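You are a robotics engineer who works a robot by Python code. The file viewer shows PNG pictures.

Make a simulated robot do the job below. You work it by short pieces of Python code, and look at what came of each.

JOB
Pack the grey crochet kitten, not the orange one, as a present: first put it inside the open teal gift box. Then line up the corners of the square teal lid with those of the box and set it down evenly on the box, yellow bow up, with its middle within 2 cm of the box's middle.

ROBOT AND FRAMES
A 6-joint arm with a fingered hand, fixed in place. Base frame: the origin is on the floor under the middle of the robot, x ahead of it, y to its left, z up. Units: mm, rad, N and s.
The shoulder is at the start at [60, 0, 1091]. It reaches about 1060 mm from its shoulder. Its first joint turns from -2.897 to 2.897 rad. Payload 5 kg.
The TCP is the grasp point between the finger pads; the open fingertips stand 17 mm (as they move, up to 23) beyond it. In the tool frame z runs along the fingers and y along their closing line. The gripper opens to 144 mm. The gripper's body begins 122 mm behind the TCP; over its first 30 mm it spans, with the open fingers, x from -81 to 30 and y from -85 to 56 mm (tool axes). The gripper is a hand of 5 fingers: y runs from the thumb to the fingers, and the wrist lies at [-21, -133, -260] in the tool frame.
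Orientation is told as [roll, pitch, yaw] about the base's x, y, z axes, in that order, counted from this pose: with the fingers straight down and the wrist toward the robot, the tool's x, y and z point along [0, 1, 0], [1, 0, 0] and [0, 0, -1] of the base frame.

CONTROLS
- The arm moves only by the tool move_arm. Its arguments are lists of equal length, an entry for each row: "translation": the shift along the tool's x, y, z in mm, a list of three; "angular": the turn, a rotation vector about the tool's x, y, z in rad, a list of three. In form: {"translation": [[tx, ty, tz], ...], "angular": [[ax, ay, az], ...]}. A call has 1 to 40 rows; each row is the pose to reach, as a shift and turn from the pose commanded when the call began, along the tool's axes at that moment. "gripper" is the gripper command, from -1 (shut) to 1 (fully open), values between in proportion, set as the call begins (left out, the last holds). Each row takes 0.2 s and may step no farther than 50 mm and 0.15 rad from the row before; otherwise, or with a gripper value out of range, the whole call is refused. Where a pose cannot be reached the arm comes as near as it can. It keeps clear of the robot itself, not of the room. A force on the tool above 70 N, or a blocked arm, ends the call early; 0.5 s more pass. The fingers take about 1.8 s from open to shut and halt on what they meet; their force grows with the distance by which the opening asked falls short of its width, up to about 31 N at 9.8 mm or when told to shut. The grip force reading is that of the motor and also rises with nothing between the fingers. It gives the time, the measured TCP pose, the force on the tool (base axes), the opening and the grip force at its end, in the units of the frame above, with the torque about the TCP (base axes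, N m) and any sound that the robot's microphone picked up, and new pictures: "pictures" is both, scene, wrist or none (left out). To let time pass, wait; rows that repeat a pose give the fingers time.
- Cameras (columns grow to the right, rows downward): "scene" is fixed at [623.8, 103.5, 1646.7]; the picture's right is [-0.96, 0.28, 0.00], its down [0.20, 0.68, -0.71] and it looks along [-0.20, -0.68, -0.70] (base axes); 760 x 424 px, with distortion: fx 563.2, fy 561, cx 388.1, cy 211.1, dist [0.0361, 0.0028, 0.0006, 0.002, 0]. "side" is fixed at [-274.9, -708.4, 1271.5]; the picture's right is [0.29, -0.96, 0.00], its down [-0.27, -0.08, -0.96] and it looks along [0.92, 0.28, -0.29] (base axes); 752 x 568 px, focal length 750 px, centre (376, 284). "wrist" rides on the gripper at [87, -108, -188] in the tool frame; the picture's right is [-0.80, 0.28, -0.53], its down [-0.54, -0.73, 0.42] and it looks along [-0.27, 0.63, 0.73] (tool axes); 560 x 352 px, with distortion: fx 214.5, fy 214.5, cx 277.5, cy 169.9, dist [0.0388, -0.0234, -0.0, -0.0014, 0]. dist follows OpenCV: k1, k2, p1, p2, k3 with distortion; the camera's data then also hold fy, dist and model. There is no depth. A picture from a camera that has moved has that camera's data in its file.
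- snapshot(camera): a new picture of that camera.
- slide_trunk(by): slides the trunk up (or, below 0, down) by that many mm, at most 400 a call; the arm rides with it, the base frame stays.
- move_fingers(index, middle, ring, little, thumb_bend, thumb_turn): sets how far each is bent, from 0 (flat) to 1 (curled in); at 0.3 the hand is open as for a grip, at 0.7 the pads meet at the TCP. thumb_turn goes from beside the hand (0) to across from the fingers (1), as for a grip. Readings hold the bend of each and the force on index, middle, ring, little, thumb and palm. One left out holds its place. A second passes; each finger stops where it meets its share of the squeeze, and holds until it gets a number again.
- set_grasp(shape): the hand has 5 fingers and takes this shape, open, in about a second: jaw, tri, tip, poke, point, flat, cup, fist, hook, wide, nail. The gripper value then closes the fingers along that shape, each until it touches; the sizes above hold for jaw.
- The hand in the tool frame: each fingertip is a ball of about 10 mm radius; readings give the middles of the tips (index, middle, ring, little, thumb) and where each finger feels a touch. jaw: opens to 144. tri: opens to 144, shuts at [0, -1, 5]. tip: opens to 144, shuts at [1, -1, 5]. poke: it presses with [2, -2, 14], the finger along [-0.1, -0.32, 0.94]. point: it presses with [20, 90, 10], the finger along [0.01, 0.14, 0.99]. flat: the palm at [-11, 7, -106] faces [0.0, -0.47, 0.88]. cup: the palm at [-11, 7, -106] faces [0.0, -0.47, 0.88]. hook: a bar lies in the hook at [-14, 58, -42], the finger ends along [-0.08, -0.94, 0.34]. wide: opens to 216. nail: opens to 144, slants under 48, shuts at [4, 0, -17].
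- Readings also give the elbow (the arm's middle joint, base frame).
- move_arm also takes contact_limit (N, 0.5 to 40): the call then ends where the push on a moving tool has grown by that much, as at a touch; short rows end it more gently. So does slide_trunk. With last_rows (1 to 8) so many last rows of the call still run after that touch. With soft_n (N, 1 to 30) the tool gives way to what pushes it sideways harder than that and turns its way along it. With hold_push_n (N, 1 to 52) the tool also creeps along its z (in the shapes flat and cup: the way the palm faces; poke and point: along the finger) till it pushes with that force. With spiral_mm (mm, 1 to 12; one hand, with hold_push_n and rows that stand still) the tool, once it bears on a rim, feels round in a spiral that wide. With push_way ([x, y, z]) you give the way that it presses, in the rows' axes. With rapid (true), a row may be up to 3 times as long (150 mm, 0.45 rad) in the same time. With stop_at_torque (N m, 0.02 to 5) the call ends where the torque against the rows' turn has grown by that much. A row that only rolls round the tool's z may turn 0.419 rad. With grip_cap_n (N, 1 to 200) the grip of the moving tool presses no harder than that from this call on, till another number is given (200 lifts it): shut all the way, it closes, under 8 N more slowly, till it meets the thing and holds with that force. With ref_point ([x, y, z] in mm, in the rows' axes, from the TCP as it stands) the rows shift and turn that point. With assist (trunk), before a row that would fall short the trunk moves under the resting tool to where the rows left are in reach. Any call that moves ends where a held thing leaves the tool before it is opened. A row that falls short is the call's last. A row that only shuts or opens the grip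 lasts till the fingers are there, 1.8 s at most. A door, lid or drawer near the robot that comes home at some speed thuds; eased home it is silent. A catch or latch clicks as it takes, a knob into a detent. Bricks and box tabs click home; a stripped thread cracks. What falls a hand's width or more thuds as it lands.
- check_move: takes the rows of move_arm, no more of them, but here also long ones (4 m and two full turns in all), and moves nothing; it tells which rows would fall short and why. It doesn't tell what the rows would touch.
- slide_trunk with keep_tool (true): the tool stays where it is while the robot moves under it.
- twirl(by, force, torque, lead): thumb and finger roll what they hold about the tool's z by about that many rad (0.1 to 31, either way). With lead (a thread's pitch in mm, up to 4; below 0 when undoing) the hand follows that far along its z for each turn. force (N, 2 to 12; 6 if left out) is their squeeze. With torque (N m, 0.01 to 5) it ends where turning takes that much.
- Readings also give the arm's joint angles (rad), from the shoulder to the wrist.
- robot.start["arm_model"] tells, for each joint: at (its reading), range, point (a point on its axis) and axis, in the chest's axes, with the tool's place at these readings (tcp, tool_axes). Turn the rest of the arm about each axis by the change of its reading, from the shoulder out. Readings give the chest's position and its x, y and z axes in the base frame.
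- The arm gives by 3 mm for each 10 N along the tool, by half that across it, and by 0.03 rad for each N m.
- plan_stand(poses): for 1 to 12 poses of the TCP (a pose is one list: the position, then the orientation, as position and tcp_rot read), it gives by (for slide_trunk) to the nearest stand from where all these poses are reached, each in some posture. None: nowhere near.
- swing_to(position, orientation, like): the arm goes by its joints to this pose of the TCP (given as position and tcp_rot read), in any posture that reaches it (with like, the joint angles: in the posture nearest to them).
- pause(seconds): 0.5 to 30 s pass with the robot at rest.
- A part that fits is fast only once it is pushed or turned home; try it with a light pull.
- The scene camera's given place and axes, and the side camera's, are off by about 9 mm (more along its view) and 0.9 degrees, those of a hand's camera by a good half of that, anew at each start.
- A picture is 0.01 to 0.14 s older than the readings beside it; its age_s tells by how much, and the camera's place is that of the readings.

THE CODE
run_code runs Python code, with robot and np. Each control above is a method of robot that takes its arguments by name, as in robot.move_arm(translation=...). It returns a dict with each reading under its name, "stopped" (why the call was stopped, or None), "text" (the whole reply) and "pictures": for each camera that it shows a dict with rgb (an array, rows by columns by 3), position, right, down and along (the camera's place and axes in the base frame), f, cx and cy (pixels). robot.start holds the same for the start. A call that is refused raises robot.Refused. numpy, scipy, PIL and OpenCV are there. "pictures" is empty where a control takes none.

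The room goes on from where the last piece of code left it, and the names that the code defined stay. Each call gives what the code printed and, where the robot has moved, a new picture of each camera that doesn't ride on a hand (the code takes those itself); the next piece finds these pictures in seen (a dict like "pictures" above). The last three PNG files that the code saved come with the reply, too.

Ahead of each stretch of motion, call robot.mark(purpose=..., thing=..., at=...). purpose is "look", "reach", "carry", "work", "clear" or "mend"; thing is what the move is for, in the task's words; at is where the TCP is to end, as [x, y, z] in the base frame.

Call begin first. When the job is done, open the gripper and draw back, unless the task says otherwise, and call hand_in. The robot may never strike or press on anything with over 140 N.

Request:
begin()

```text
The code runs in /workdir/runs/start0.
time: 0.0
position: [118.6, -441.2, 1173.9]
tcp_rot: [0.0, 0.001, 0.001]
force: [0.2, 0.4, 0.1]
wrist_torque: [0.01, 0.03, 0.0]
opening: 143.5
grasp_force: 0.0
shape: jaw
bend: [0.3, 0.3, 0.3, 0.3, 0.3, 0.97]
finger forces: [0.0, 0.1, 0.1, 0.0, 0.0, 0.0]
fingertips: [[10.0, 80.8, 4.7], [-15.8, 82.4, 6.3], [-39.2, 82.7, -0.7], [-60.6, 80.3, -25.8], [-0.3, -83.1, 3.3]]
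joint angles: [1.733, 0.045, 0.0, 1.642, 0.017, 1.915, -2.388]
elbow: [51.3, -52.4, 1442.9]
trunk travel left (down, up): [-500.0, 90.0]
chest position: [-0.9, 0.0, 1090.8]
chest axes: [[1.0, 0.0002, 0.0004], [-0.0002, 1.0, 0.0007], [-0.0004, -0.0007, 1.0]]
at 0 s; pictures: scene, side
```

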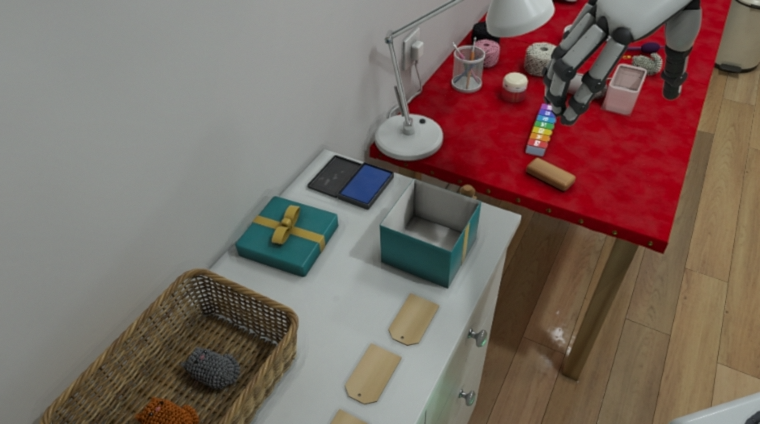

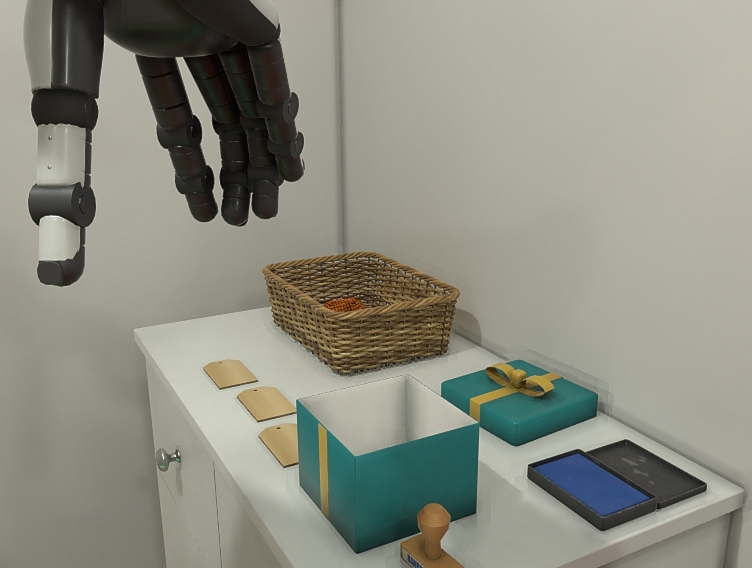

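```python
import numpy as np, cv2, json
from PIL import Image
s=robot.start
print(s.keys())
for k,v in s.items():
    if k not in('pictures','text'): print(k,v)
for c,p in s['pictures'].items():
    print(c,{k:v for k,v in p.items() if k!='rgb'})
w=robot.snapshot(camera='wrist')
print(w.keys())
print(w['text'] if 'text' in w else '')
```

```text
dict_keys(['stopped', 'text', 'time', 'position', 'tcp_rot', 'force', 'wrist_torque', 'opening', 'grasp_force', 'shape', 'bend', 'finger forces', 'fingertips', 'joint angles', 'elbow', 'trunk travel left (down, up)', 'chest position', 'chest axes', 'pictures', 'arm_model'])
stopped None
time 0.0
position [118.6, -441.2, 1173.9]
tcp_rot [0.0, 0.001, 0.001]
force [0.2, 0.4, 0.1]
wrist_torque [0.01, 0.03, 0.0]
opening 143.5
grasp_force 0.0
shape jaw
bend [0.3, 0.3, 0.3, 0.3, 0.3, 0.97]
finger forces [0.0, 0.1, 0.1, 0.0, 0.0, 0.0]
fingertips [[10.0, 80.8, 4.7], [-15.8, 82.4, 6.3], [-39.2, 82.7, -0.7], [-60.6, 80.3, -25.8], [-0.3, -83.1, 3.3]]
joint angles [1.733, 0.045, 0.0, 1.642, 0.017, 1.915, -2.388]
elbow [51.3, -52.4, 1442.9]
trunk travel left (down, up) [-500.0, 90.0]
chest position [-0.9, 0.0, 1090.8]
chest axes [[1.0, 0.0002, 0.0004], [-0.0002, 1.0, 0.0007], [-0.0004, -0.0007, 1.0]]
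arm_model {'at': [1.73241, 0.04503, 0.0, 1.64235, 0.01798, 1.9155, -2.38761], 'range': [[-2.86234, 2.86234], [-1.46608, 2.05949], [0.0, 0.0], [0.03491, 2.56563], [-2.86234, 2.86234], [-2.86234, 2.86234], [-3.00197, 3.00197]], 'point': [[60.4, 0.7, -171.4], [60.5, 0.8, 0.2], [59.8, -3.8, 106.2], [51.8, -53.2, 351.9], [30.1, -186.4, 375.6], [-14.5, -459.9, 343.4], [27.6, -459.9, 287.5]], 'axis': [[-0.0004, -0.0007, -1.0], [0.987, -0.1609, -0.0003], [0.0, 0.0, 0.0], [0.987, -0.1609, -0.0003], [-0.1598, -0.9804, -0.1155], [0.7743, -0.6314, -0.0426], [0.6015, -0.0007, -0.7989]], 'slides': [False, False, False, False, False, False, False], 'tcp': [118.7, -438.8, 83.1], 'tool_axes': [[0.0001, 1.0, -0.0008], [1.0, -0.0001, -0.0004], [-0.0004, -0.0008, -1.0]]}
scene {'position': array([ 623.8,  103.5, 1646.7]), 'right': array([-0.9589,  0.2836,  0.    ]), 'down': array([ 0.1997,  0.6752, -0.7101]), 'along': array([-0.2014, -0.6809, -0.7041]), 'f': 563.2, 'cx': 388.1, 'cy': 211.1, 'fy': 561.0, 'dist': array([0.0361, 0.0028, 0.0006, 0.002 , 0.    ]), 'model': 'radial', 'age_s': 0.064}
wrist {'position': array([   9.5, -354. , 1361.5]), 'right': array([ 0.2847, -0.7967,  0.533 ]), 'down': array([-0.7247, -0.5429, -0.4243]), 'along': array([ 0.6275, -0.2655, -0.732 ]), 'f': 214.5, 'cx': 277.5, 'cy': 169.9, 'fy': 214.5, 'dist': array([ 0.0388, -0.0234, -0.    , -0.0014,  0.    ]), 'model': 'radial', 'age_s': 0.03}
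side {'position': array([-274.9, -708.4, 1271.5]), 'right': array([ 0.2906, -0.9569,  0.    ]), 'down': array([-0.2734, -0.083 , -0.9583]), 'along': array([ 0.917 ,  0.2785, -0.2857]), 'f': 750.5, 'cx': 376.0, 'cy': 284.0, 'age_s': 0.085}
dict_keys(['stopped', 'text', 'taken', 'pictures'])
taken
at 0 s; pictures: none, as the robot has not moved
```

```python
def save(p,name,scale=2,crop=None):
    im=Image.fromarray(np.asarray(p['rgb']).astype(np.uint8))
    if crop: im=im.crop(crop)
    im=im.resize((int(im.width*scale),int(im.height*scale)),Image.BICUBIC)
    im.save(name)
P0=s['pictures']
pw=w['pictures']['wrist']
save(pw,'w0.png',2.5)
save(P0['scene'],'sc0.png',3,(100,120,560,424))
save(P0['side'],'si0.png',2.5,(180,230,752,568))
```

```text
at 0 s; pictures: w0.png, sc0.png, si0.png
```

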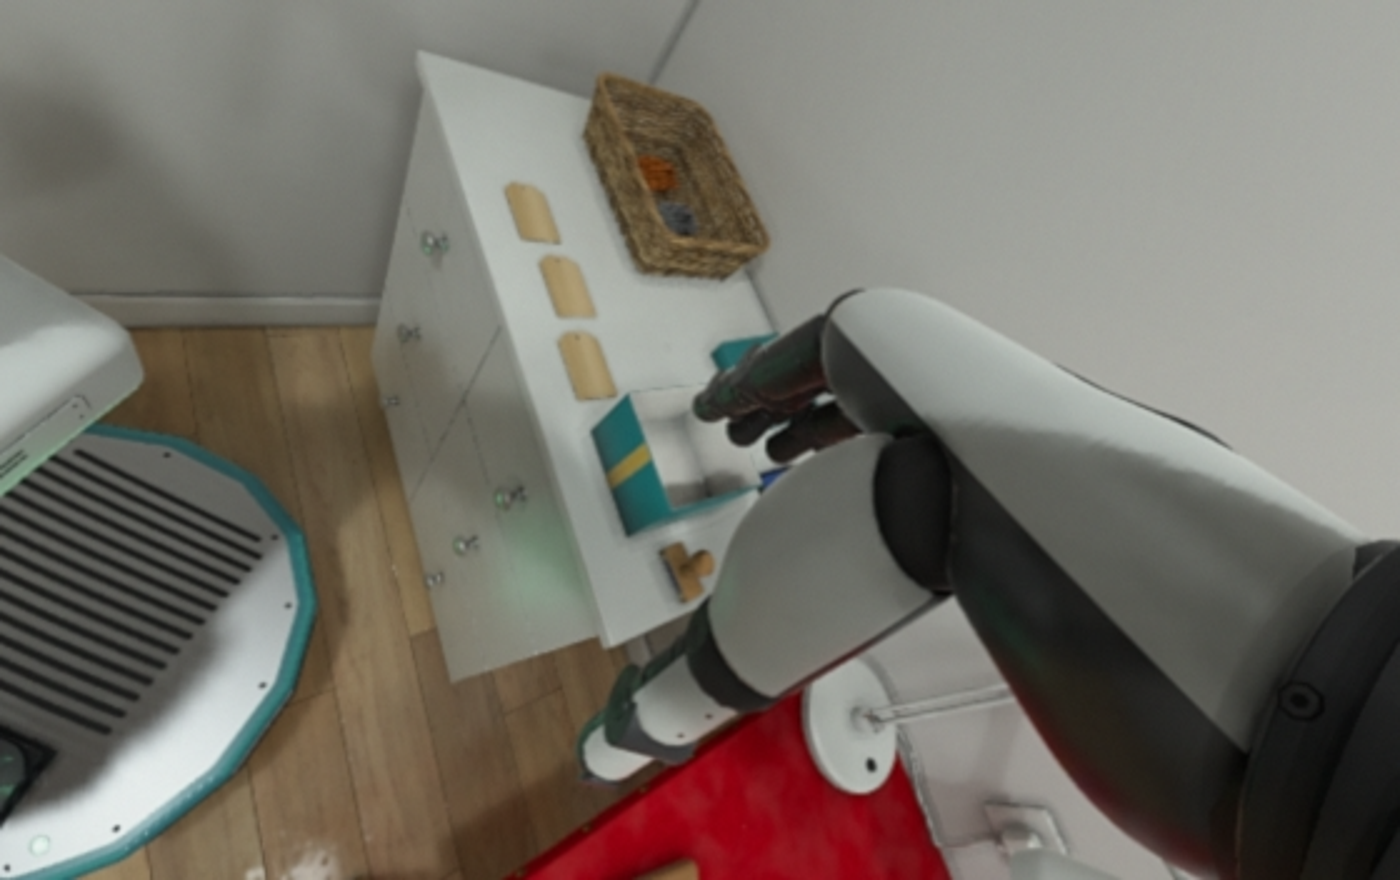

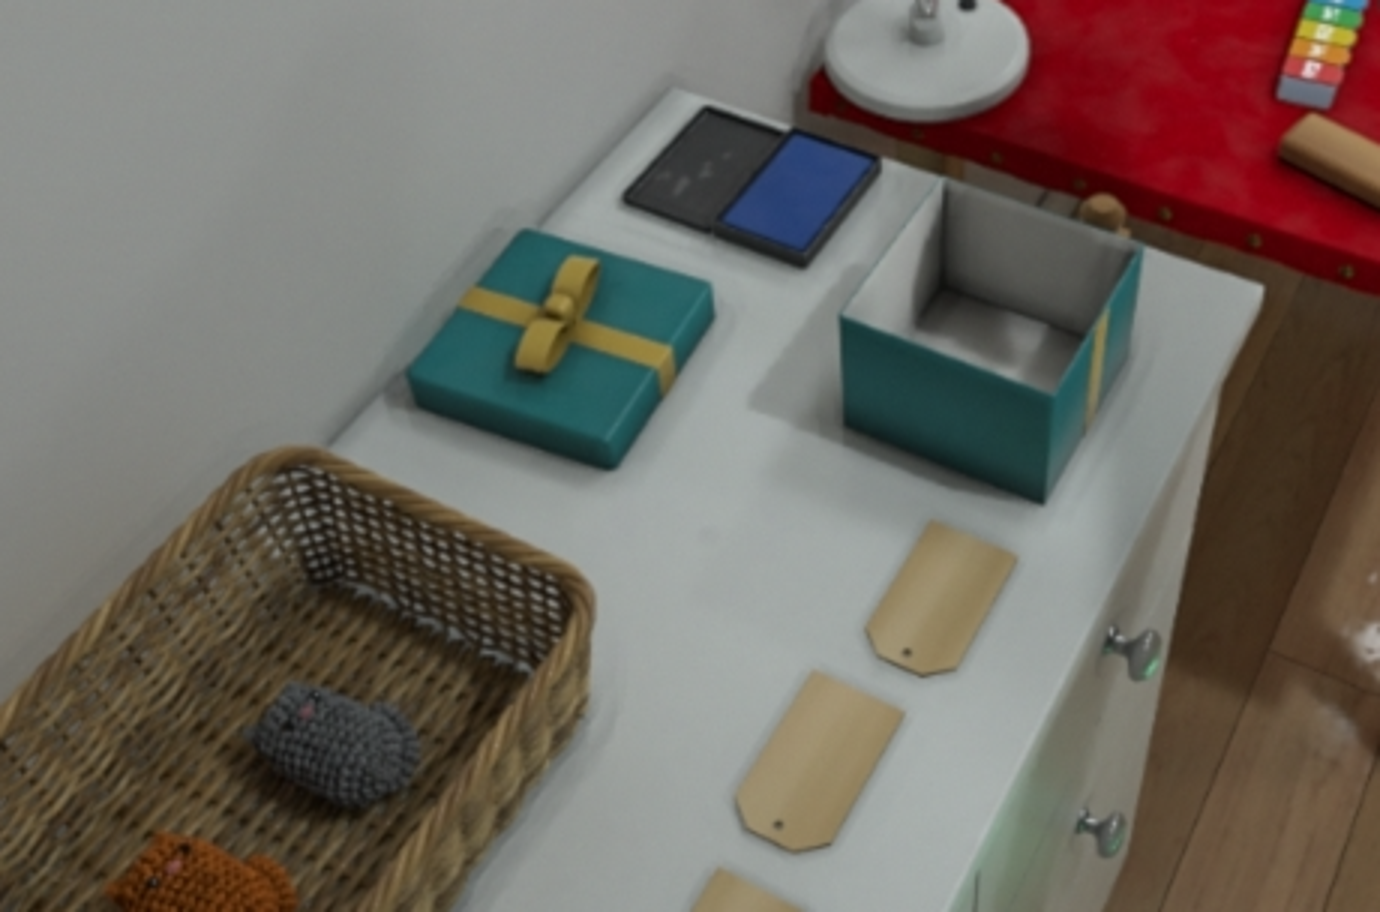

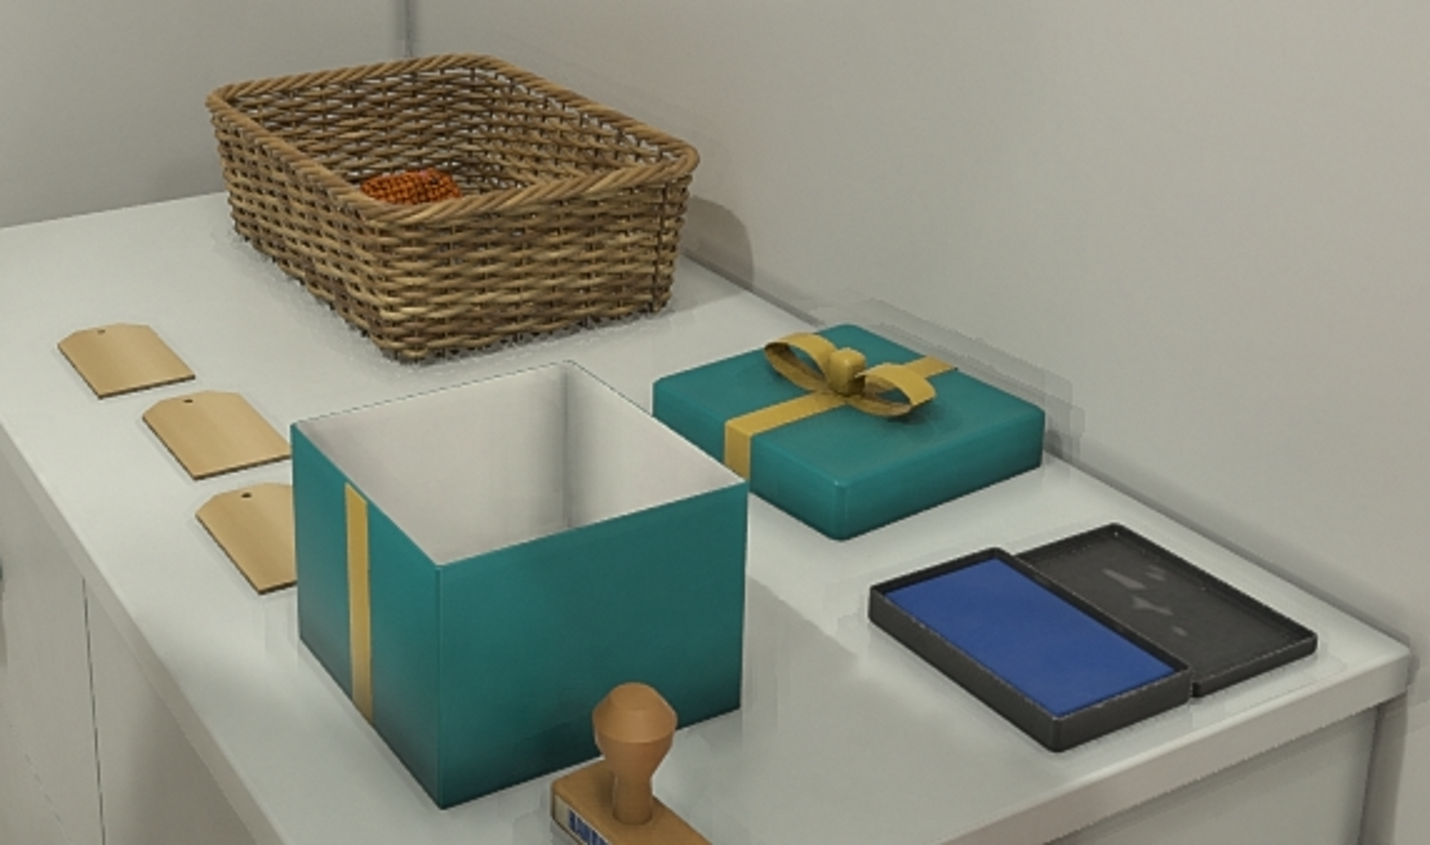

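```python
from PIL import ImageDraw
from scipy.spatial.transform import Rotation as Rot
from scipy.optimize import least_squares
def Kd(p):
    K=np.array([[p['f'],0,p['cx']],[0,p.get('fy',p['f']),p['cy']],[0,0,1.]])
    d=np.array(p.get('dist',np.zeros(5)),float)
    return K,d
def Rc(p):
    R=np.array([p['right'],p['down'],p['along']],float)
    u,_,vt=np.linalg.svd(R); return u@vt
def ray(p,uv):
    K,d=Kd(p)
    n=cv2.undistortPoints(np.array([[uv]],float),K,d)[0,0]
    r=Rc(p).T@np.array([n[0],n[1],1]); return np.array(p['position'],float),r/np.linalg.norm(r)
def proj(p,X):
    K,d=Kd(p); X=np.atleast_2d(np.array(X,float))
    Xc=(X-np.array(p['position']))@Rc(p).T
    return cv2.projectPoints(Xc,np.zeros(3),np.zeros(3),K,d)[0][:,0]
def onz(p,uv,z):
    o,r=ray(p,uv); return o+r*(z-o[2])/r[2]
def tri(obs):
    A=np.zeros((3,3));b=np.zeros(3)
    for p,uv in obs:
        o,r=ray(p,uv);M=np.eye(3)-np.outer(r,r);A+=M;b+=M@o
    X=np.linalg.solve(A,b)
    return X,[np.round(proj(p,X)[0]-uv,1) for p,uv in obs]
def grid(p,name,crop,scale,step=10,marks=None,gain=1.0):
    a=np.clip(np.asarray(p['rgb']).astype(float)*gain,0,255).astype(np.uint8)
    im=Image.fromarray(a).crop(crop)
    im=im.resize((int(im.width*scale),int(im.height*scale)),Image.BICUBIC)
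    d=ImageDraw.Draw(im)
    if step:
      for x in range((crop[0]//step+1)*step,crop[2],step):
        X=(x-crop[0]+.5)*scale; d.line([(X,0),(X,8)],fill=(255,0,0)); d.text((X+2,8),str(x),fill=(255,0,0))
      for y in range((crop[1]//step+1)*step,crop[3],step):
        Y=(y-crop[1]+.5)*scale; d.line([(0,Y),(8,Y)],fill=(255,0,0)); d.text((10,Y-5),str(y),fill=(255,0,0))
    if marks is not None:
        for m in marks:
            X=(m[0]-crop[0]+.5)*scale;Y=(m[1]-crop[1]+.5)*scale
            d.ellipse([X-3,Y-3,X+3,Y+3],outline=(255,0,255))
    im.save(name)
SC=P0['scene'];SI=P0['side'];W0=pw
f_sc=lambda x,y:(100+x/3-.5,120+y/3-.5)
f_si=lambda x,y:(180+x/2.5-.5,230+y/2.5-.5)
f_w=lambda x,y:(x/2.5-.5,y/2.5-.5)
pts={
'boxT_near':[(SC,f_sc(1143,245)),(SI,f_si(440,567)),(W0,f_w(672,512))],
'boxT_A':[(SC,f_sc(1052,395)),(SI,f_si(293,424)),(W0,f_w(632,393))],
'boxT_B':[(SC,f_sc(841,316)),(SI,f_si(570,361))],
'boxT_C':[(SC,f_sc(946,180)),(SI,f_si(747,482))],
'boxB_A':[(SC,f_sc(1043,502)),(SI,f_si(299,636)),(W0,f_w(592,432))],
'boxB_near':[(SC,f_sc(1130,356)),(SI,f_si(443,808)),(W0,f_w(630,536))],
'lidT1':[(SC,f_sc(712,285)),(SI,f_si(841,484))],
'lidT2':[(SC,f_sc(612,436)),(SI,f_si(654,383))],
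'lidT3':[(SC,f_sc(408,371)),(SI,f_si(848,323))],
'lidT4':[(SC,f_sc(525,229)),(SI,f_si(1044,409))],
'lidB1':[(SC,f_sc(714,317)),(SI,f_si(841,540))],
'knot':[(SC,f_sc(560,303)),(SI,f_si(846,358))],
'tabcorner':[(SC,f_sc(676,88)),(SI,f_si(1410,649))],
'tag1hole':[(SC,f_sc(907,652)),(SI,f_si(246,495)),(W0,f_w(577,337))],
'tag2hole':[(SC,f_sc(778,825)),(SI,f_si(188,402)),(W0,f_w(559,260))],
'kitten':[(SC,f_sc(337,745)),(W0,f_w(677,217))],
}
for k,o in pts.items():
    X,e=tri(o);print(k,X.round(1),e)
grid(SC,'a.png',(225,170,495,300),5)
grid(SI,'b.png',(285,345,615,560),4)
grid(SC,'c.png',(110,255,320,424),6)
```

```text
boxT_near [ 262.4 -526.   953.6] [array([3.4, 7.1]), array([-1.2, -3.5]), array([5.6, 1.1])]
boxT_A [ 353.5 -436.5  952.8] [array([3.6, 5.7]), array([ 0.9, -2.9]), array([3.5, 0.8])]
boxT_B [ 446.7 -530.1  954.1] [array([2.4, 3.1]), array([ 5.1, -3.7])]
boxT_C [ 354.1 -621.4  955.9] [array([2.1, 3. ]), array([ 5.8, -4.5])]
boxB_A [ 351.6 -435.5  858.8] [array([3.4, 5.5]), array([-0.3, -3.1]), array([3.7, 1. ])]
boxB_near [ 262.4 -525.5  860.4] [array([1.9, 5.7]), array([-2.1, -5.5]), array([4. , 2.1])]
lidT1 [ 500.8 -641.8  886.5] [array([2. , 2.9]), array([ 4.6, -3.8])]
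lidT2 [ 583.8 -538.3  886. ] [array([2.1, 2.8]), array([ 3.8, -3. ])]
lidT3 [ 692.3 -622.4  886.6] [array([1.9, 3. ]), array([ 3.5, -3.1])]
lidT4 [ 607.1 -726.5  887.4] [array([1.6, 2.8]), array([ 3.7, -3.5])]
lidB1 [ 501.6 -642.7  857.6] [array([1.7, 2.5]), array([ 4.1, -3.3])]
knot [ 596.2 -631.9  907.2] [array([2. , 3.2]), array([ 4.2, -3.7])]
tabcorner [ 477.  -875.3  860.2] [array([1.6, 3.2]), array([ 5.7, -5.3])]
tag1hole [ 457.1 -364.   858.2] [array([3.3, 5.1]), array([-1. , -1.6]), array([3.3, 0.8])]
tag2hole [ 548.2 -290.8  856.1] [array([2.9, 4.4]), array([-0.4, -1.4]), array([2.4, 0.8])]
kitten [ 750.6 -382.2  883.7] [array([2.1, 3.5]), array([ 1.6, -0.1])]
at 0 s; pictures: a.png, b.png, c.png
```

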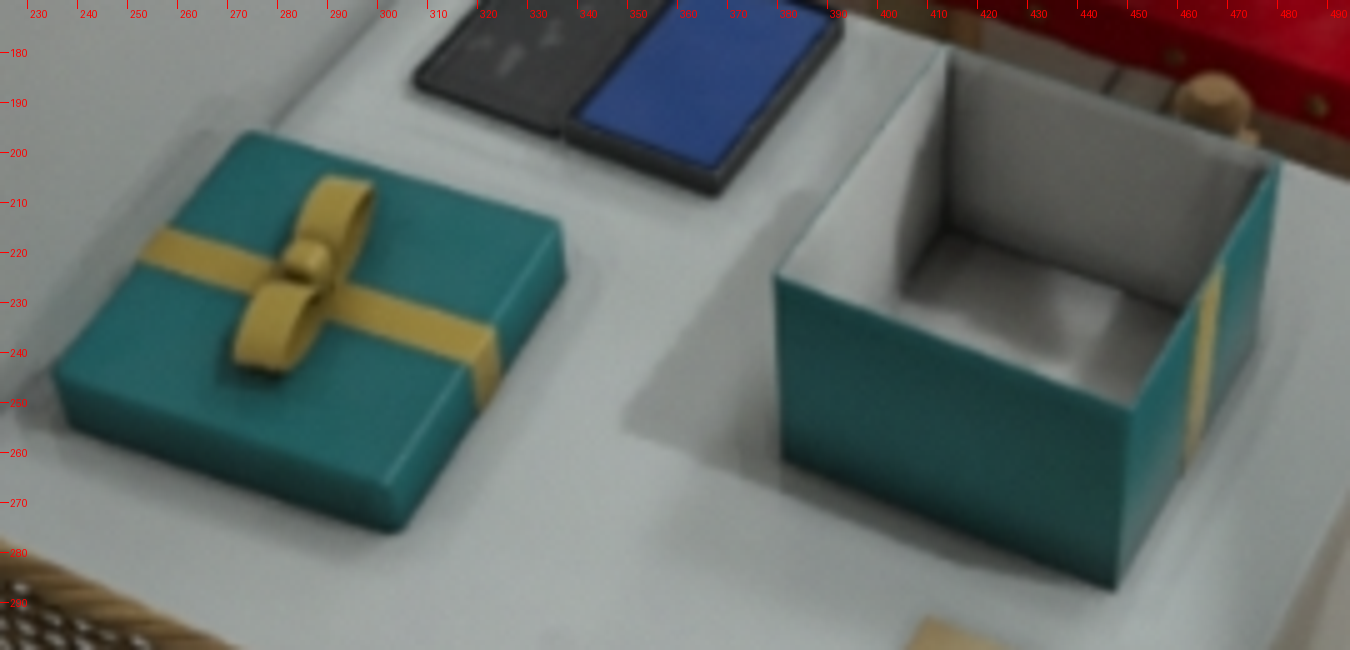

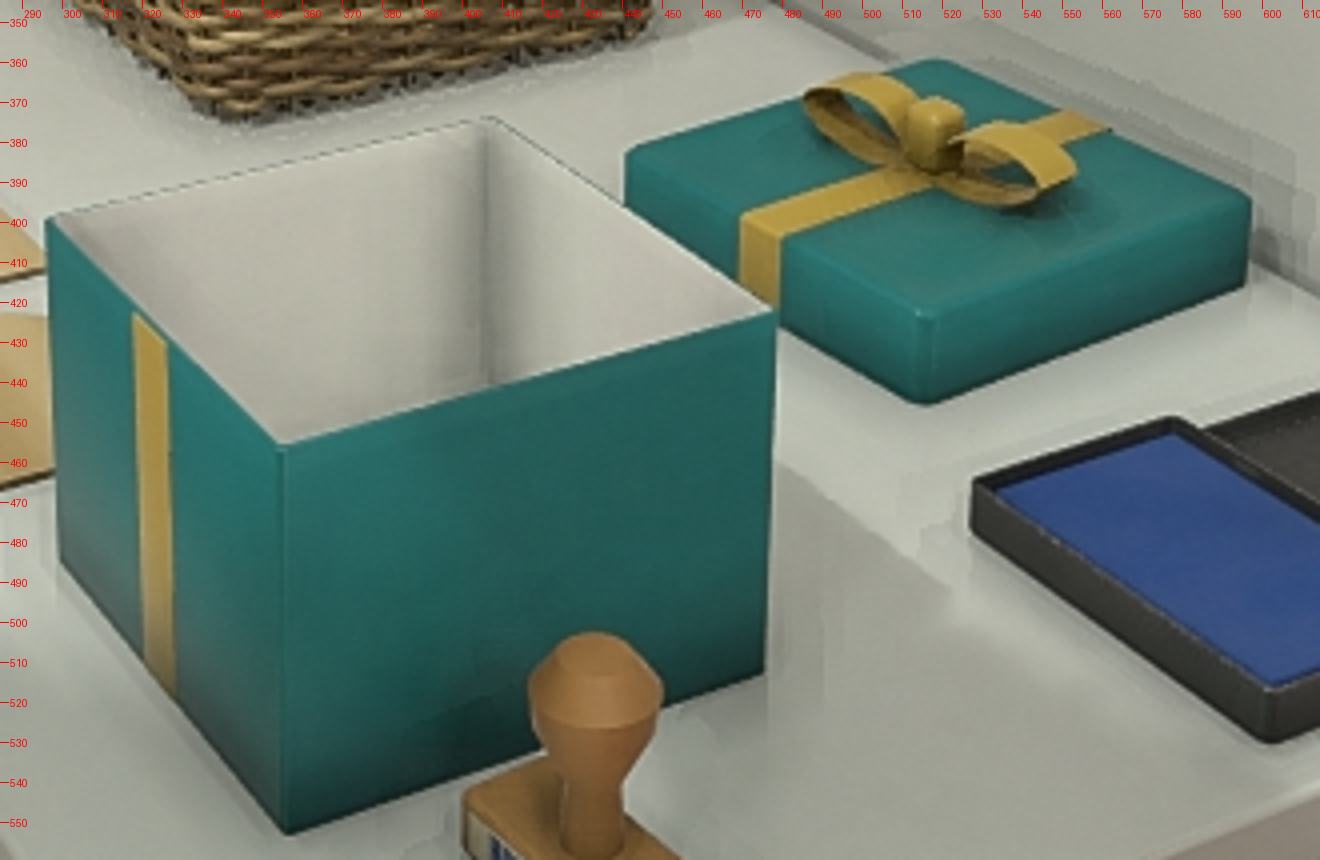

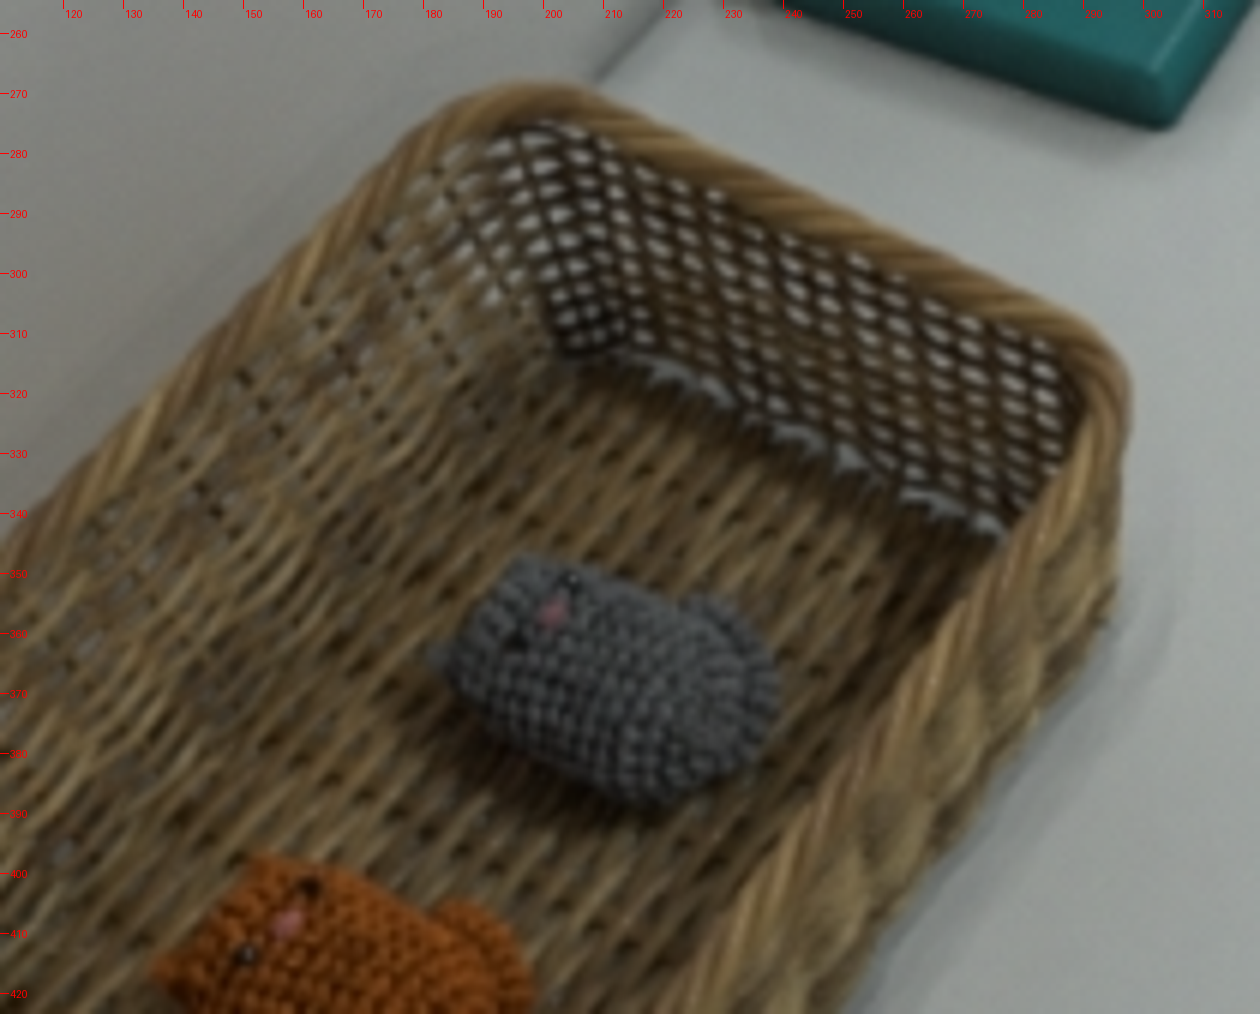

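```python
R0=np.array([[0,1,0],[1,0,0],[0,0,-1.]]).T
def Rtool(rpy): return Rot.from_euler('xyz',rpy).as_matrix()@R0
def tips(r): return np.array(r['position'])+np.array(r['fingertips'])@Rtool(r['tcp_rot']).T
T=tips(s);print(T)
for n,p in(('sc',SC),('si',SI),('w',W0)): print(n,proj(p,T).round(1))
grid(SC,'a.png',(520,0,720,140),6,marks=proj(SC,T),gain=1.4)
grid(SI,'b.png',(10,0,330,300),3.5,marks=proj(SI,T),gain=1.8)
grid(W0,'c.png',(150,10,400,330),4,marks=proj(W0,T),gain=1.3)
```

```text
[[ 199.3852192  -431.11920975 1169.11920236]
 [ 201.0094176  -456.91759845 1167.51760316]
 [ 201.33981729 -480.31727976 1174.51729966]
 [ 198.98631967 -501.71964395 1199.61968711]
 [  35.4970831  -441.58310309 1170.68310164]]
sc [[572.3 134.6]
 [561.8 125.2]
 [554.6 112. ]
 [552.6  88.9]
 [671.4 109.7]]
si [[199.3 208.4]
 [232.7 212.1]
 [262.5 204.1]
 [288.1 170.1]
 [ 56.4 263.9]]
w [[287.4 159.1]
 [302.  169.5]
 [318.5 176.5]
 [343.8 178.9]
 [247.7 302.7]]
at 0 s; pictures: a.png, b.png, c.png
```

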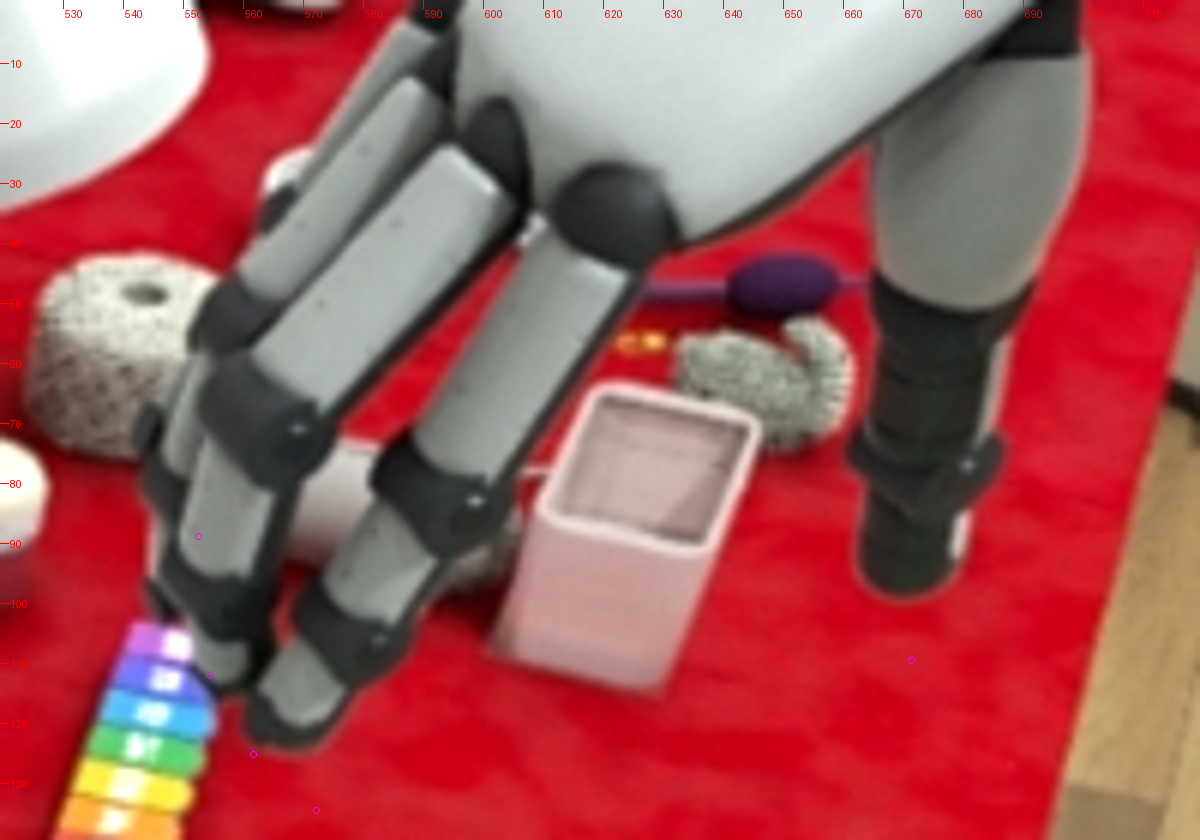

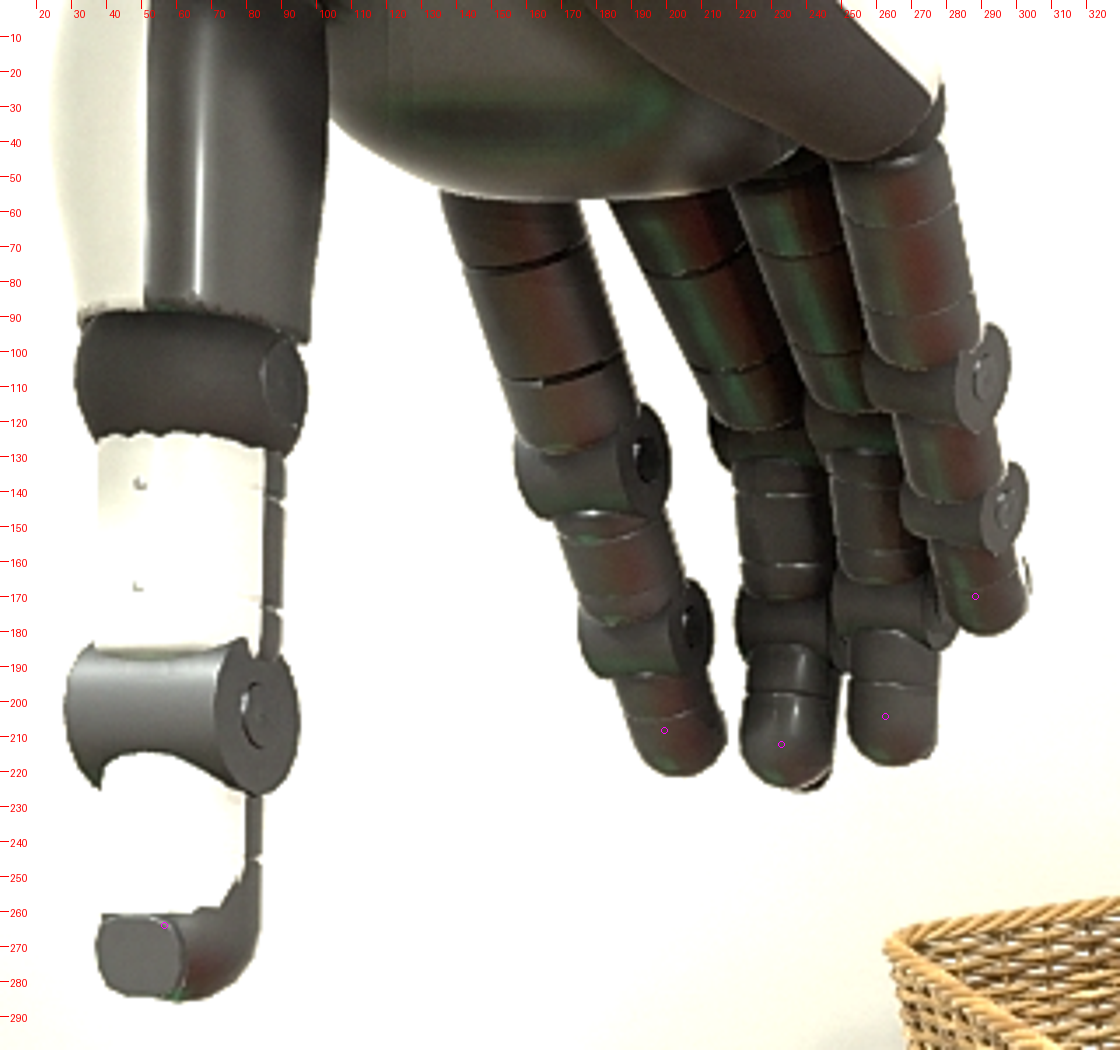

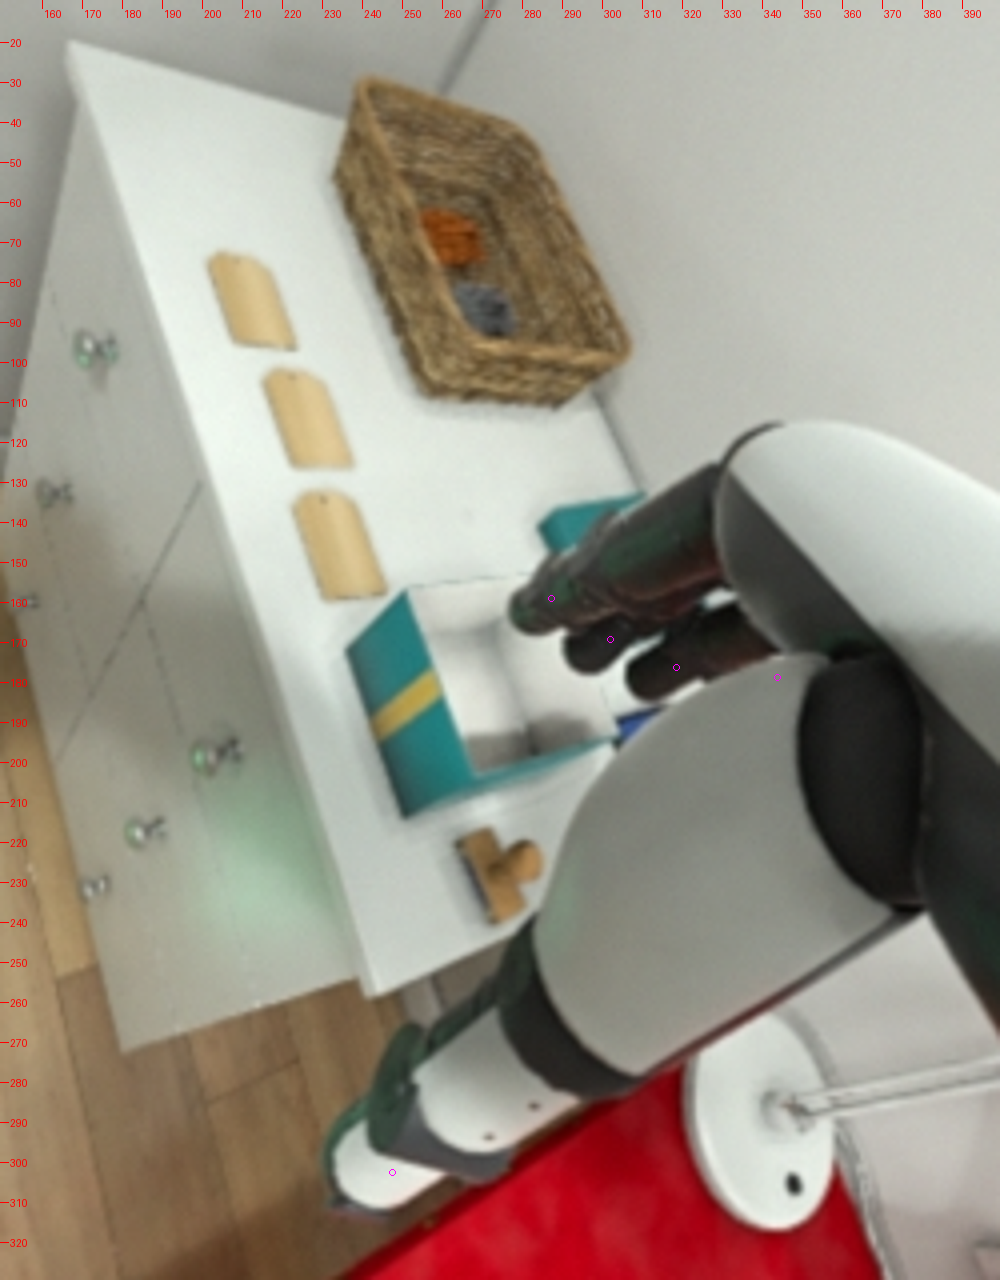

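```python
def cp(crop,sc): return lambda x,y:np.array([crop[0]+x/sc-.5,crop[1]+y/sc-.5])
a=cp((225,170),5);b=cp((285,345),4);c=cp((150,10),4)
def adj(p,d):
    q=dict(p);R=Rc(p)
    q['position']=np.array(p['position'])+R.T@d[:3]
    R2=Rot.from_rotvec(d[3:6]).as_matrix()@R
    q['right'],q['down'],q['along']=R2;return q
def sq(cx,cy,yaw,w,z,w2=None):
    w2=w if w2 is None else w2
    u=np.array([np.cos(yaw),np.sin(yaw),0]);v=np.array([-np.sin(yaw),np.cos(yaw),0]);c0=np.array([cx,cy,z])
    # order: N(-u,+v) A(+u,+v) B(+u,-v) C(-u,-v)
    return [c0+su*u*w/2+sv*v*w2/2 for su,sv in((-1,1),(1,1),(1,-1),(-1,-1))]
boxobs=[('sc',0,1,a(1281,158)),('sc',1,1,a(1133,407)),('sc',2,1,a(776,273)),('sc',3,1,a(945,45)),('sc',1,0,a(1117,592)),('sc',2,0,a(781,460)),
('si',0,1,b(283,445)),('si',1,1,b(45,217)),('si',2,1,b(493,116)),('si',3,1,b(777,310)),('si',0,0,b(288,835)),('si',1,0,b(61,562)),('si',3,0,b(764,673)),
('w',1,1,c(408,590)),('w',0,1,c(476,778)),('w',3,1,c(618,740)),('w',1,0,c(345,650)),('w',0,0,c(406,819))]
lidobs=[('sc',0,1,a(562,220)),('sc',1,1,a(390,487)),('sc',2,1,a(52,370)),('sc',3,1,a(245,128)),('sc',0,0,a(568,278)),('sc',1,0,a(400,537)),('sc',2,0,a(66,425)),
('si',0,1,b(925,315)),('si',1,1,b(625,152)),('si',2,1,b(932,56)),('si',3,1,b(1252,197)),('si',0,0,b(926,407)),('si',3,0,b(1246,286))]
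free=[[('sc',f_sc(907,652)),('si',f_si(246,495)),('w',c(322,498))],
[('sc',f_sc(778,825)),('si',f_si(188,402)),('w',c(292,378))],
[('si',f_si(101,332)),('w',c(237,260))],
[('sc',f_sc(676,88)),('si',f_si(1410,649))],
[('sc',f_sc(1263,287)),('w',c(372,997))],
[('si',(134.5,329)),('w',c(68,42))]]
tipobs=[('si',0,(202,208.5)),('si',1,(234.5,212)),('si',2,(264.5,205)),('si',3,(290.5,169)),('si',4,(61,263)),
('sc',0,(568,117)),('sc',1,(557.5,107.5)),('sc',4,(670.5,91)),('w',0,(283.5,161.5)),('w',1,(297,171.5)),('w',2,(312.5,178)),('w',4,(242,302))]
def unpack(x):
    return {'sc':adj(SC,x[0:6]),'si':adj(SI,x[6:12]),'w':adj(W0,x[12:18])}
def res(x,show=False):
    C=unpack(x);r=[]
    for i,k in((0,1),(6,1),(12,.55)):
        r+=list(x[i:i+3]/(k*np.array([5,5,9])))+list(x[i+3:i+6]/(k*0.01))
    zt=x[18];bx=x[19:24];ld=x[24:29]
    for cam,i,t,uv in boxobs:
        e=proj(C[cam],sq(*bx[:4],zt+t*bx[4])[i])[0]-uv;r+=list(e/.6)
        if show:print('box',cam,i,t,e.round(1))
    for cam,i,t,uv in lidobs:
        e=proj(C[cam],sq(*ld[:4],zt+t*ld[4])[i])[0]-uv;r+=list(e/1.0)
        if show:print('lid',cam,i,t,e.round(1))
    for j,o in enumerate(free):
        X=np.array([x[29+2*j],x[30+2*j],zt+(2 if j<3 else 0)])
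        for cam,uv in o:
            e=proj(C[cam],X)[0]-uv;r+=list(e/1.0)
            if show:print('free',j,cam,X.round(),e.round(1))
    for cam,i,uv in tipobs:
        e=proj(C[cam],T[i])[0]-uv;r+=list(e/2.)
        if show:print('tip',cam,i,e.round(1))
    return np.array(r)
x0=np.r_[np.zeros(18),858,354,-528,.78,130,95,596,-632,.9,136,29,457,-364,548,-290,640,-220,477,-875,150,-550,900,100]
sol=least_squares(res,x0,x_scale='jac');x=sol.x;res(x,True)
cov=np.linalg.inv(sol.jac.T@sol.jac)
np.set_printoptions(suppress=True,precision=3,linewidth=160)
print(x[:18].reshape(3,6));print(x[18:29]);print(np.sqrt(np.diag(cov))[18:29]);print(np.degrees(x[[21,26]]))
CAM=unpack(x);XS=x.copy()
```

```text
box sc 0 1 [-0.3 -0.3]
box sc 1 1 [-0.   0.1]
box sc 2 1 [0.1 0.3]
box sc 3 1 [-0.1 -0.1]
box sc 1 0 [-0.6 -0.2]
box sc 2 0 [ 0.3 -0.3]
box si 0 1 [-0.3  0.1]
box si 1 1 [0.5 0.1]
box si 2 1 [-0.1  0.2]
box si 3 1 [-0.1 -0.1]
box si 0 0 [-0.   0.1]
box si 1 0 [-0.1 -0.3]
box si 3 0 [-0.1  0. ]
box w 1 1 [-0.8 -0.4]
box w 0 1 [0.1 0.2]
box w 3 1 [ 1.1 -1. ]
box w 1 0 [-0.2  0.4]
box w 0 0 [-0.6  0.9]
lid sc 0 1 [0.1 0.2]
lid sc 1 1 [ 0.  -0.7]
lid sc 2 1 [-0.1  0.9]
lid sc 3 1 [0.2 0.3]
lid sc 0 0 [ 0.  -0.9]
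lid sc 1 0 [-0.  -0.3]
lid sc 2 0 [0.4 0.4]
lid si 0 1 [ 0.5 -0.2]
lid si 1 1 [-0.5 -0.3]
lid si 2 1 [1.  0.4]
lid si 3 1 [ 0.3 -0.1]
lid si 0 0 [-0.9 -0.1]
lid si 3 0 [-0.1 -0.7]
free 0 sc [ 465. -358.  852.] [-0.2  0.6]
free 0 si [ 465. -358.  852.] [0.1 0.5]
free 0 w [ 465. -358.  852.] [0.2 0.4]
free 1 sc [ 555. -285.  852.] [0.2 0.2]
free 1 si [ 555. -285.  852.] [0.2 0.1]
free 1 w [ 555. -285.  852.] [ 0.1 -0.2]
free 2 si [ 630. -193.  852.] [0.  0.1]
free 2 w [ 630. -193.  852.] [-0.1 -0.1]
free 3 sc [ 477. -868.  850.] [-0.3 -0.3]
free 3 si [ 477. -868.  850.] [-0.1  0.2]
free 4 sc [ 160. -548.  850.] [0.5 0.4]
free 4 w [ 160. -548.  850.] [ 0.8 -0.1]
free 5 si [725.  15. 850.] [-0.3 -0.1]
free 5 w [725.  15. 850.] [0.5 0. ]
tip si 0 [-0.1 -0.3]
tip si 1 [ 1.  -0.2]
tip si 2 [ 0.7 -1.5]
tip si 3 [0.2 0.2]
tip si 4 [-0.4  0.6]
tip sc 0 [2.3 1.4]
tip sc 1 [2.  1.7]
tip sc 4 [-0.4  0.8]
tip w 0 [-0.2 -0.4]
tip w 1 [ 0.6 -0.2]
tip w 2 [1.2 0.2]
tip w 4 [ 0.3 -0.8]
[[ 2.84   8.946  6.89   0.01  -0.001 -0.016]
 [-2.497  1.923  0.399 -0.002 -0.    -0.007]
 [ 3.545 -2.253 -5.816 -0.    -0.006  0.005]]
[ 849.549  358.872 -521.099    0.79   129.498   97.234  598.581 -624.303    0.886  136.662   29.023]
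[2.35  2.067 1.274 0.004 0.838 0.784 3.659 2.184 0.006 1.121 0.801]
[45.239 50.738]
at 0 s; pictures: none, as the robot has not moved
```

```python
cs,ci,cw=CAM['sc'],CAM['si'],CAM['w']
k=cp((110,255),6)
print('kit',tri([(cs,k(610,680)),(cw,c(483,312))]))
print('orange',tri([(cs,k(360,960)),(cw,c(447,240))]))
for n,uv,z in [('nose',k(553,612),897),('eye1',k(572,580),893),('eye2',k(517,640),893),('earL',k(428,657),878),('earR',k(520,555),885),('bottom',k(745,740),878),('tail',k(700,598),878),('tail2',k(780,690),878),('centre',k(610,680),880),('near',k(590,785),870),('far',k(630,580),893),
 ('o nose',k(288,922),897),('o earL',k(152,968),878),('o earR',k(262,858),885),('o tail',k(470,905),878),('o far',k(380,885),893)]:
    print(n,onz(cs,uv,z).round(0))
# basket rim corners
print('rim near-front',tri([(cs,k(1110,360)),(ci,f_si(392,215)),(cw,c(462,347))]))
print('rim near-back',tri([(cs,k(520,100)),(ci,f_si(690,160)),(cw,c(625,352))]))
print('rim far-front',tri([(ci,f_si(215,100)),(cw,c(368,85))]))
print('rim far-back',tri([(ci,f_si(480,62)),(cw,c(520,130))]))
for uv in [k(600,350),k(990,530)]: print('floor edge',onz(cs,uv,855).round())
for uv in [f_sc(676,88),f_sc(540,222),f_sc(330,445)]: print('back edge',onz(cs,uv,850).round())
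for uv in [f_sc(625,197),f_sc(803,265),f_sc(712,232)]: print('ink',onz(cs,uv,852).round())
print('stamp',tri([(cs,f_sc(1103,208)),(ci,f_si(635,705)),(cw,c(525,858))]))
print('wall corner',onz(ci,(345,252),850))
def topdown(p,z,x0,x1,y0,y1,res=0.5,name='t.png',gain=1.3,step=20,marks=None):
    xs=np.arange(x0,x1,res);ys=np.arange(y1,y0,-res)
    X,Y=np.meshgrid(xs,ys);Pp=np.c_[X.ravel(),Y.ravel(),np.full(X.size,z)]
    K,d=Kd(p);Xc=(Pp-np.array(p['position']))@Rc(p).T
    n=Xc[:,:2]/Xc[:,2:];r2=(n**2).sum(1);f=1+d[0]*r2+d[1]*r2**2+d[4]*r2**3
    u=(n[:,0]*f+2*d[2]*n[:,0]*n[:,1]+d[3]*(r2+2*n[:,0]**2))*K[0,0]+K[0,2]
    v=(n[:,1]*f+d[2]*(r2+2*n[:,1]**2)+2*d[3]*n[:,0]*n[:,1])*K[1,1]+K[1,2]
    im=cv2.remap(np.asarray(p['rgb']).astype(np.uint8),u.reshape(X.shape).astype(np.float32),v.reshape(X.shape).astype(np.float32),cv2.INTER_CUBIC)
    im=Image.fromarray(np.clip(im*gain,0,255).astype(np.uint8));dr=ImageDraw.Draw(im)
    for xx in range(int(np.ceil(x0/step))*step,x1,step):
        dr.text(((xx-x0)/res+2,2),str(xx),fill=(255,0,0))
        for yy in range(int(np.ceil(y0/step))*step,y1,step):
            U,V=(xx-x0)/res,(y1-yy)/res;dr.line([(U-3,V),(U+3,V)],fill=(255,0,0));dr.line([(U,V-3),(U,V+3)],fill=(255,0,0))
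    for yy in range(int(np.ceil(y0/step))*step,y1,step): dr.text((2,(y1-yy)/res),str(yy),fill=(255,0,0))
    if marks is not None:
        for m in marks:
            U,V=(m[0]-x0)/res,(y1-m[1])/res;dr.ellipse([U-4,V-4,U+4,V+4],outline=(255,0,255))
    im.save(name)
topdown(cs,880,620,900,-530,-250,.3,'t.png',1.6)
```

```text
kit (array([ 755.98 , -381.296,  878.475]), [array([-0.8, -1.3]), array([-0.6,  0. ])])
orange (array([ 813.659, -319.195,  881.571]), [array([1. , 1.5]), array([ 0.6, -0. ])])
nose [ 764. -390.  897.]
eye1 [ 759. -400.  893.]
eye2 [ 773. -387.  893.]
earL [ 798. -399.  878.]
earR [ 773. -417.  885.]
bottom [ 725. -352.  878.]
tail [ 732. -395.  878.]
tail2 [ 715. -363.  878.]
centre [ 755. -378.  880.]
near [ 763. -357.  870.]
far [ 746. -396.  893.]
o nose [ 826. -327.  897.]
o earL [ 861. -337.  878.]
o earR [ 835. -353.  885.]
o tail [ 791. -330.  878.]
o far [ 807. -333.  893.]
rim near-front (array([ 616.381, -382.141,  942.325]), [array([3.5, 2.8]), array([1.7, 2.2]), array([ 1.8, -1.5])])
rim near-back (array([ 752.653, -512.221,  946.349]), [array([-0.6,  0.2]), array([-1.5,  0. ]), array([0.4, 0.4])])
rim far-front (array([ 807.775, -190.683,  946.802]), [array([ 1.4, -1.5]), array([-0.9,  0.3])])
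rim far-back (array([ 984.979, -313.94 ,  933.022]), [array([-0.8,  1. ]), array([ 0.5, -0.2])])
floor edge [ 754. -497.  855.]
floor edge [ 660. -408.  855.]
back edge [ 476. -866.  850.]
back edge [ 596. -754.  850.]
back edge [ 747. -599.  850.]
ink [ 536. -758.  852.]
ink [ 438. -657.  852.]
ink [ 487. -706.  852.]
stamp (array([ 259.843, -590.54 ,  909.72 ]), [array([-0.2,  0.8]), array([-2.1,  0. ]), array([1. , 0.4])])
wall corner [1309.709 -150.934  850.   ]
at 0 s; pictures: t.png
```

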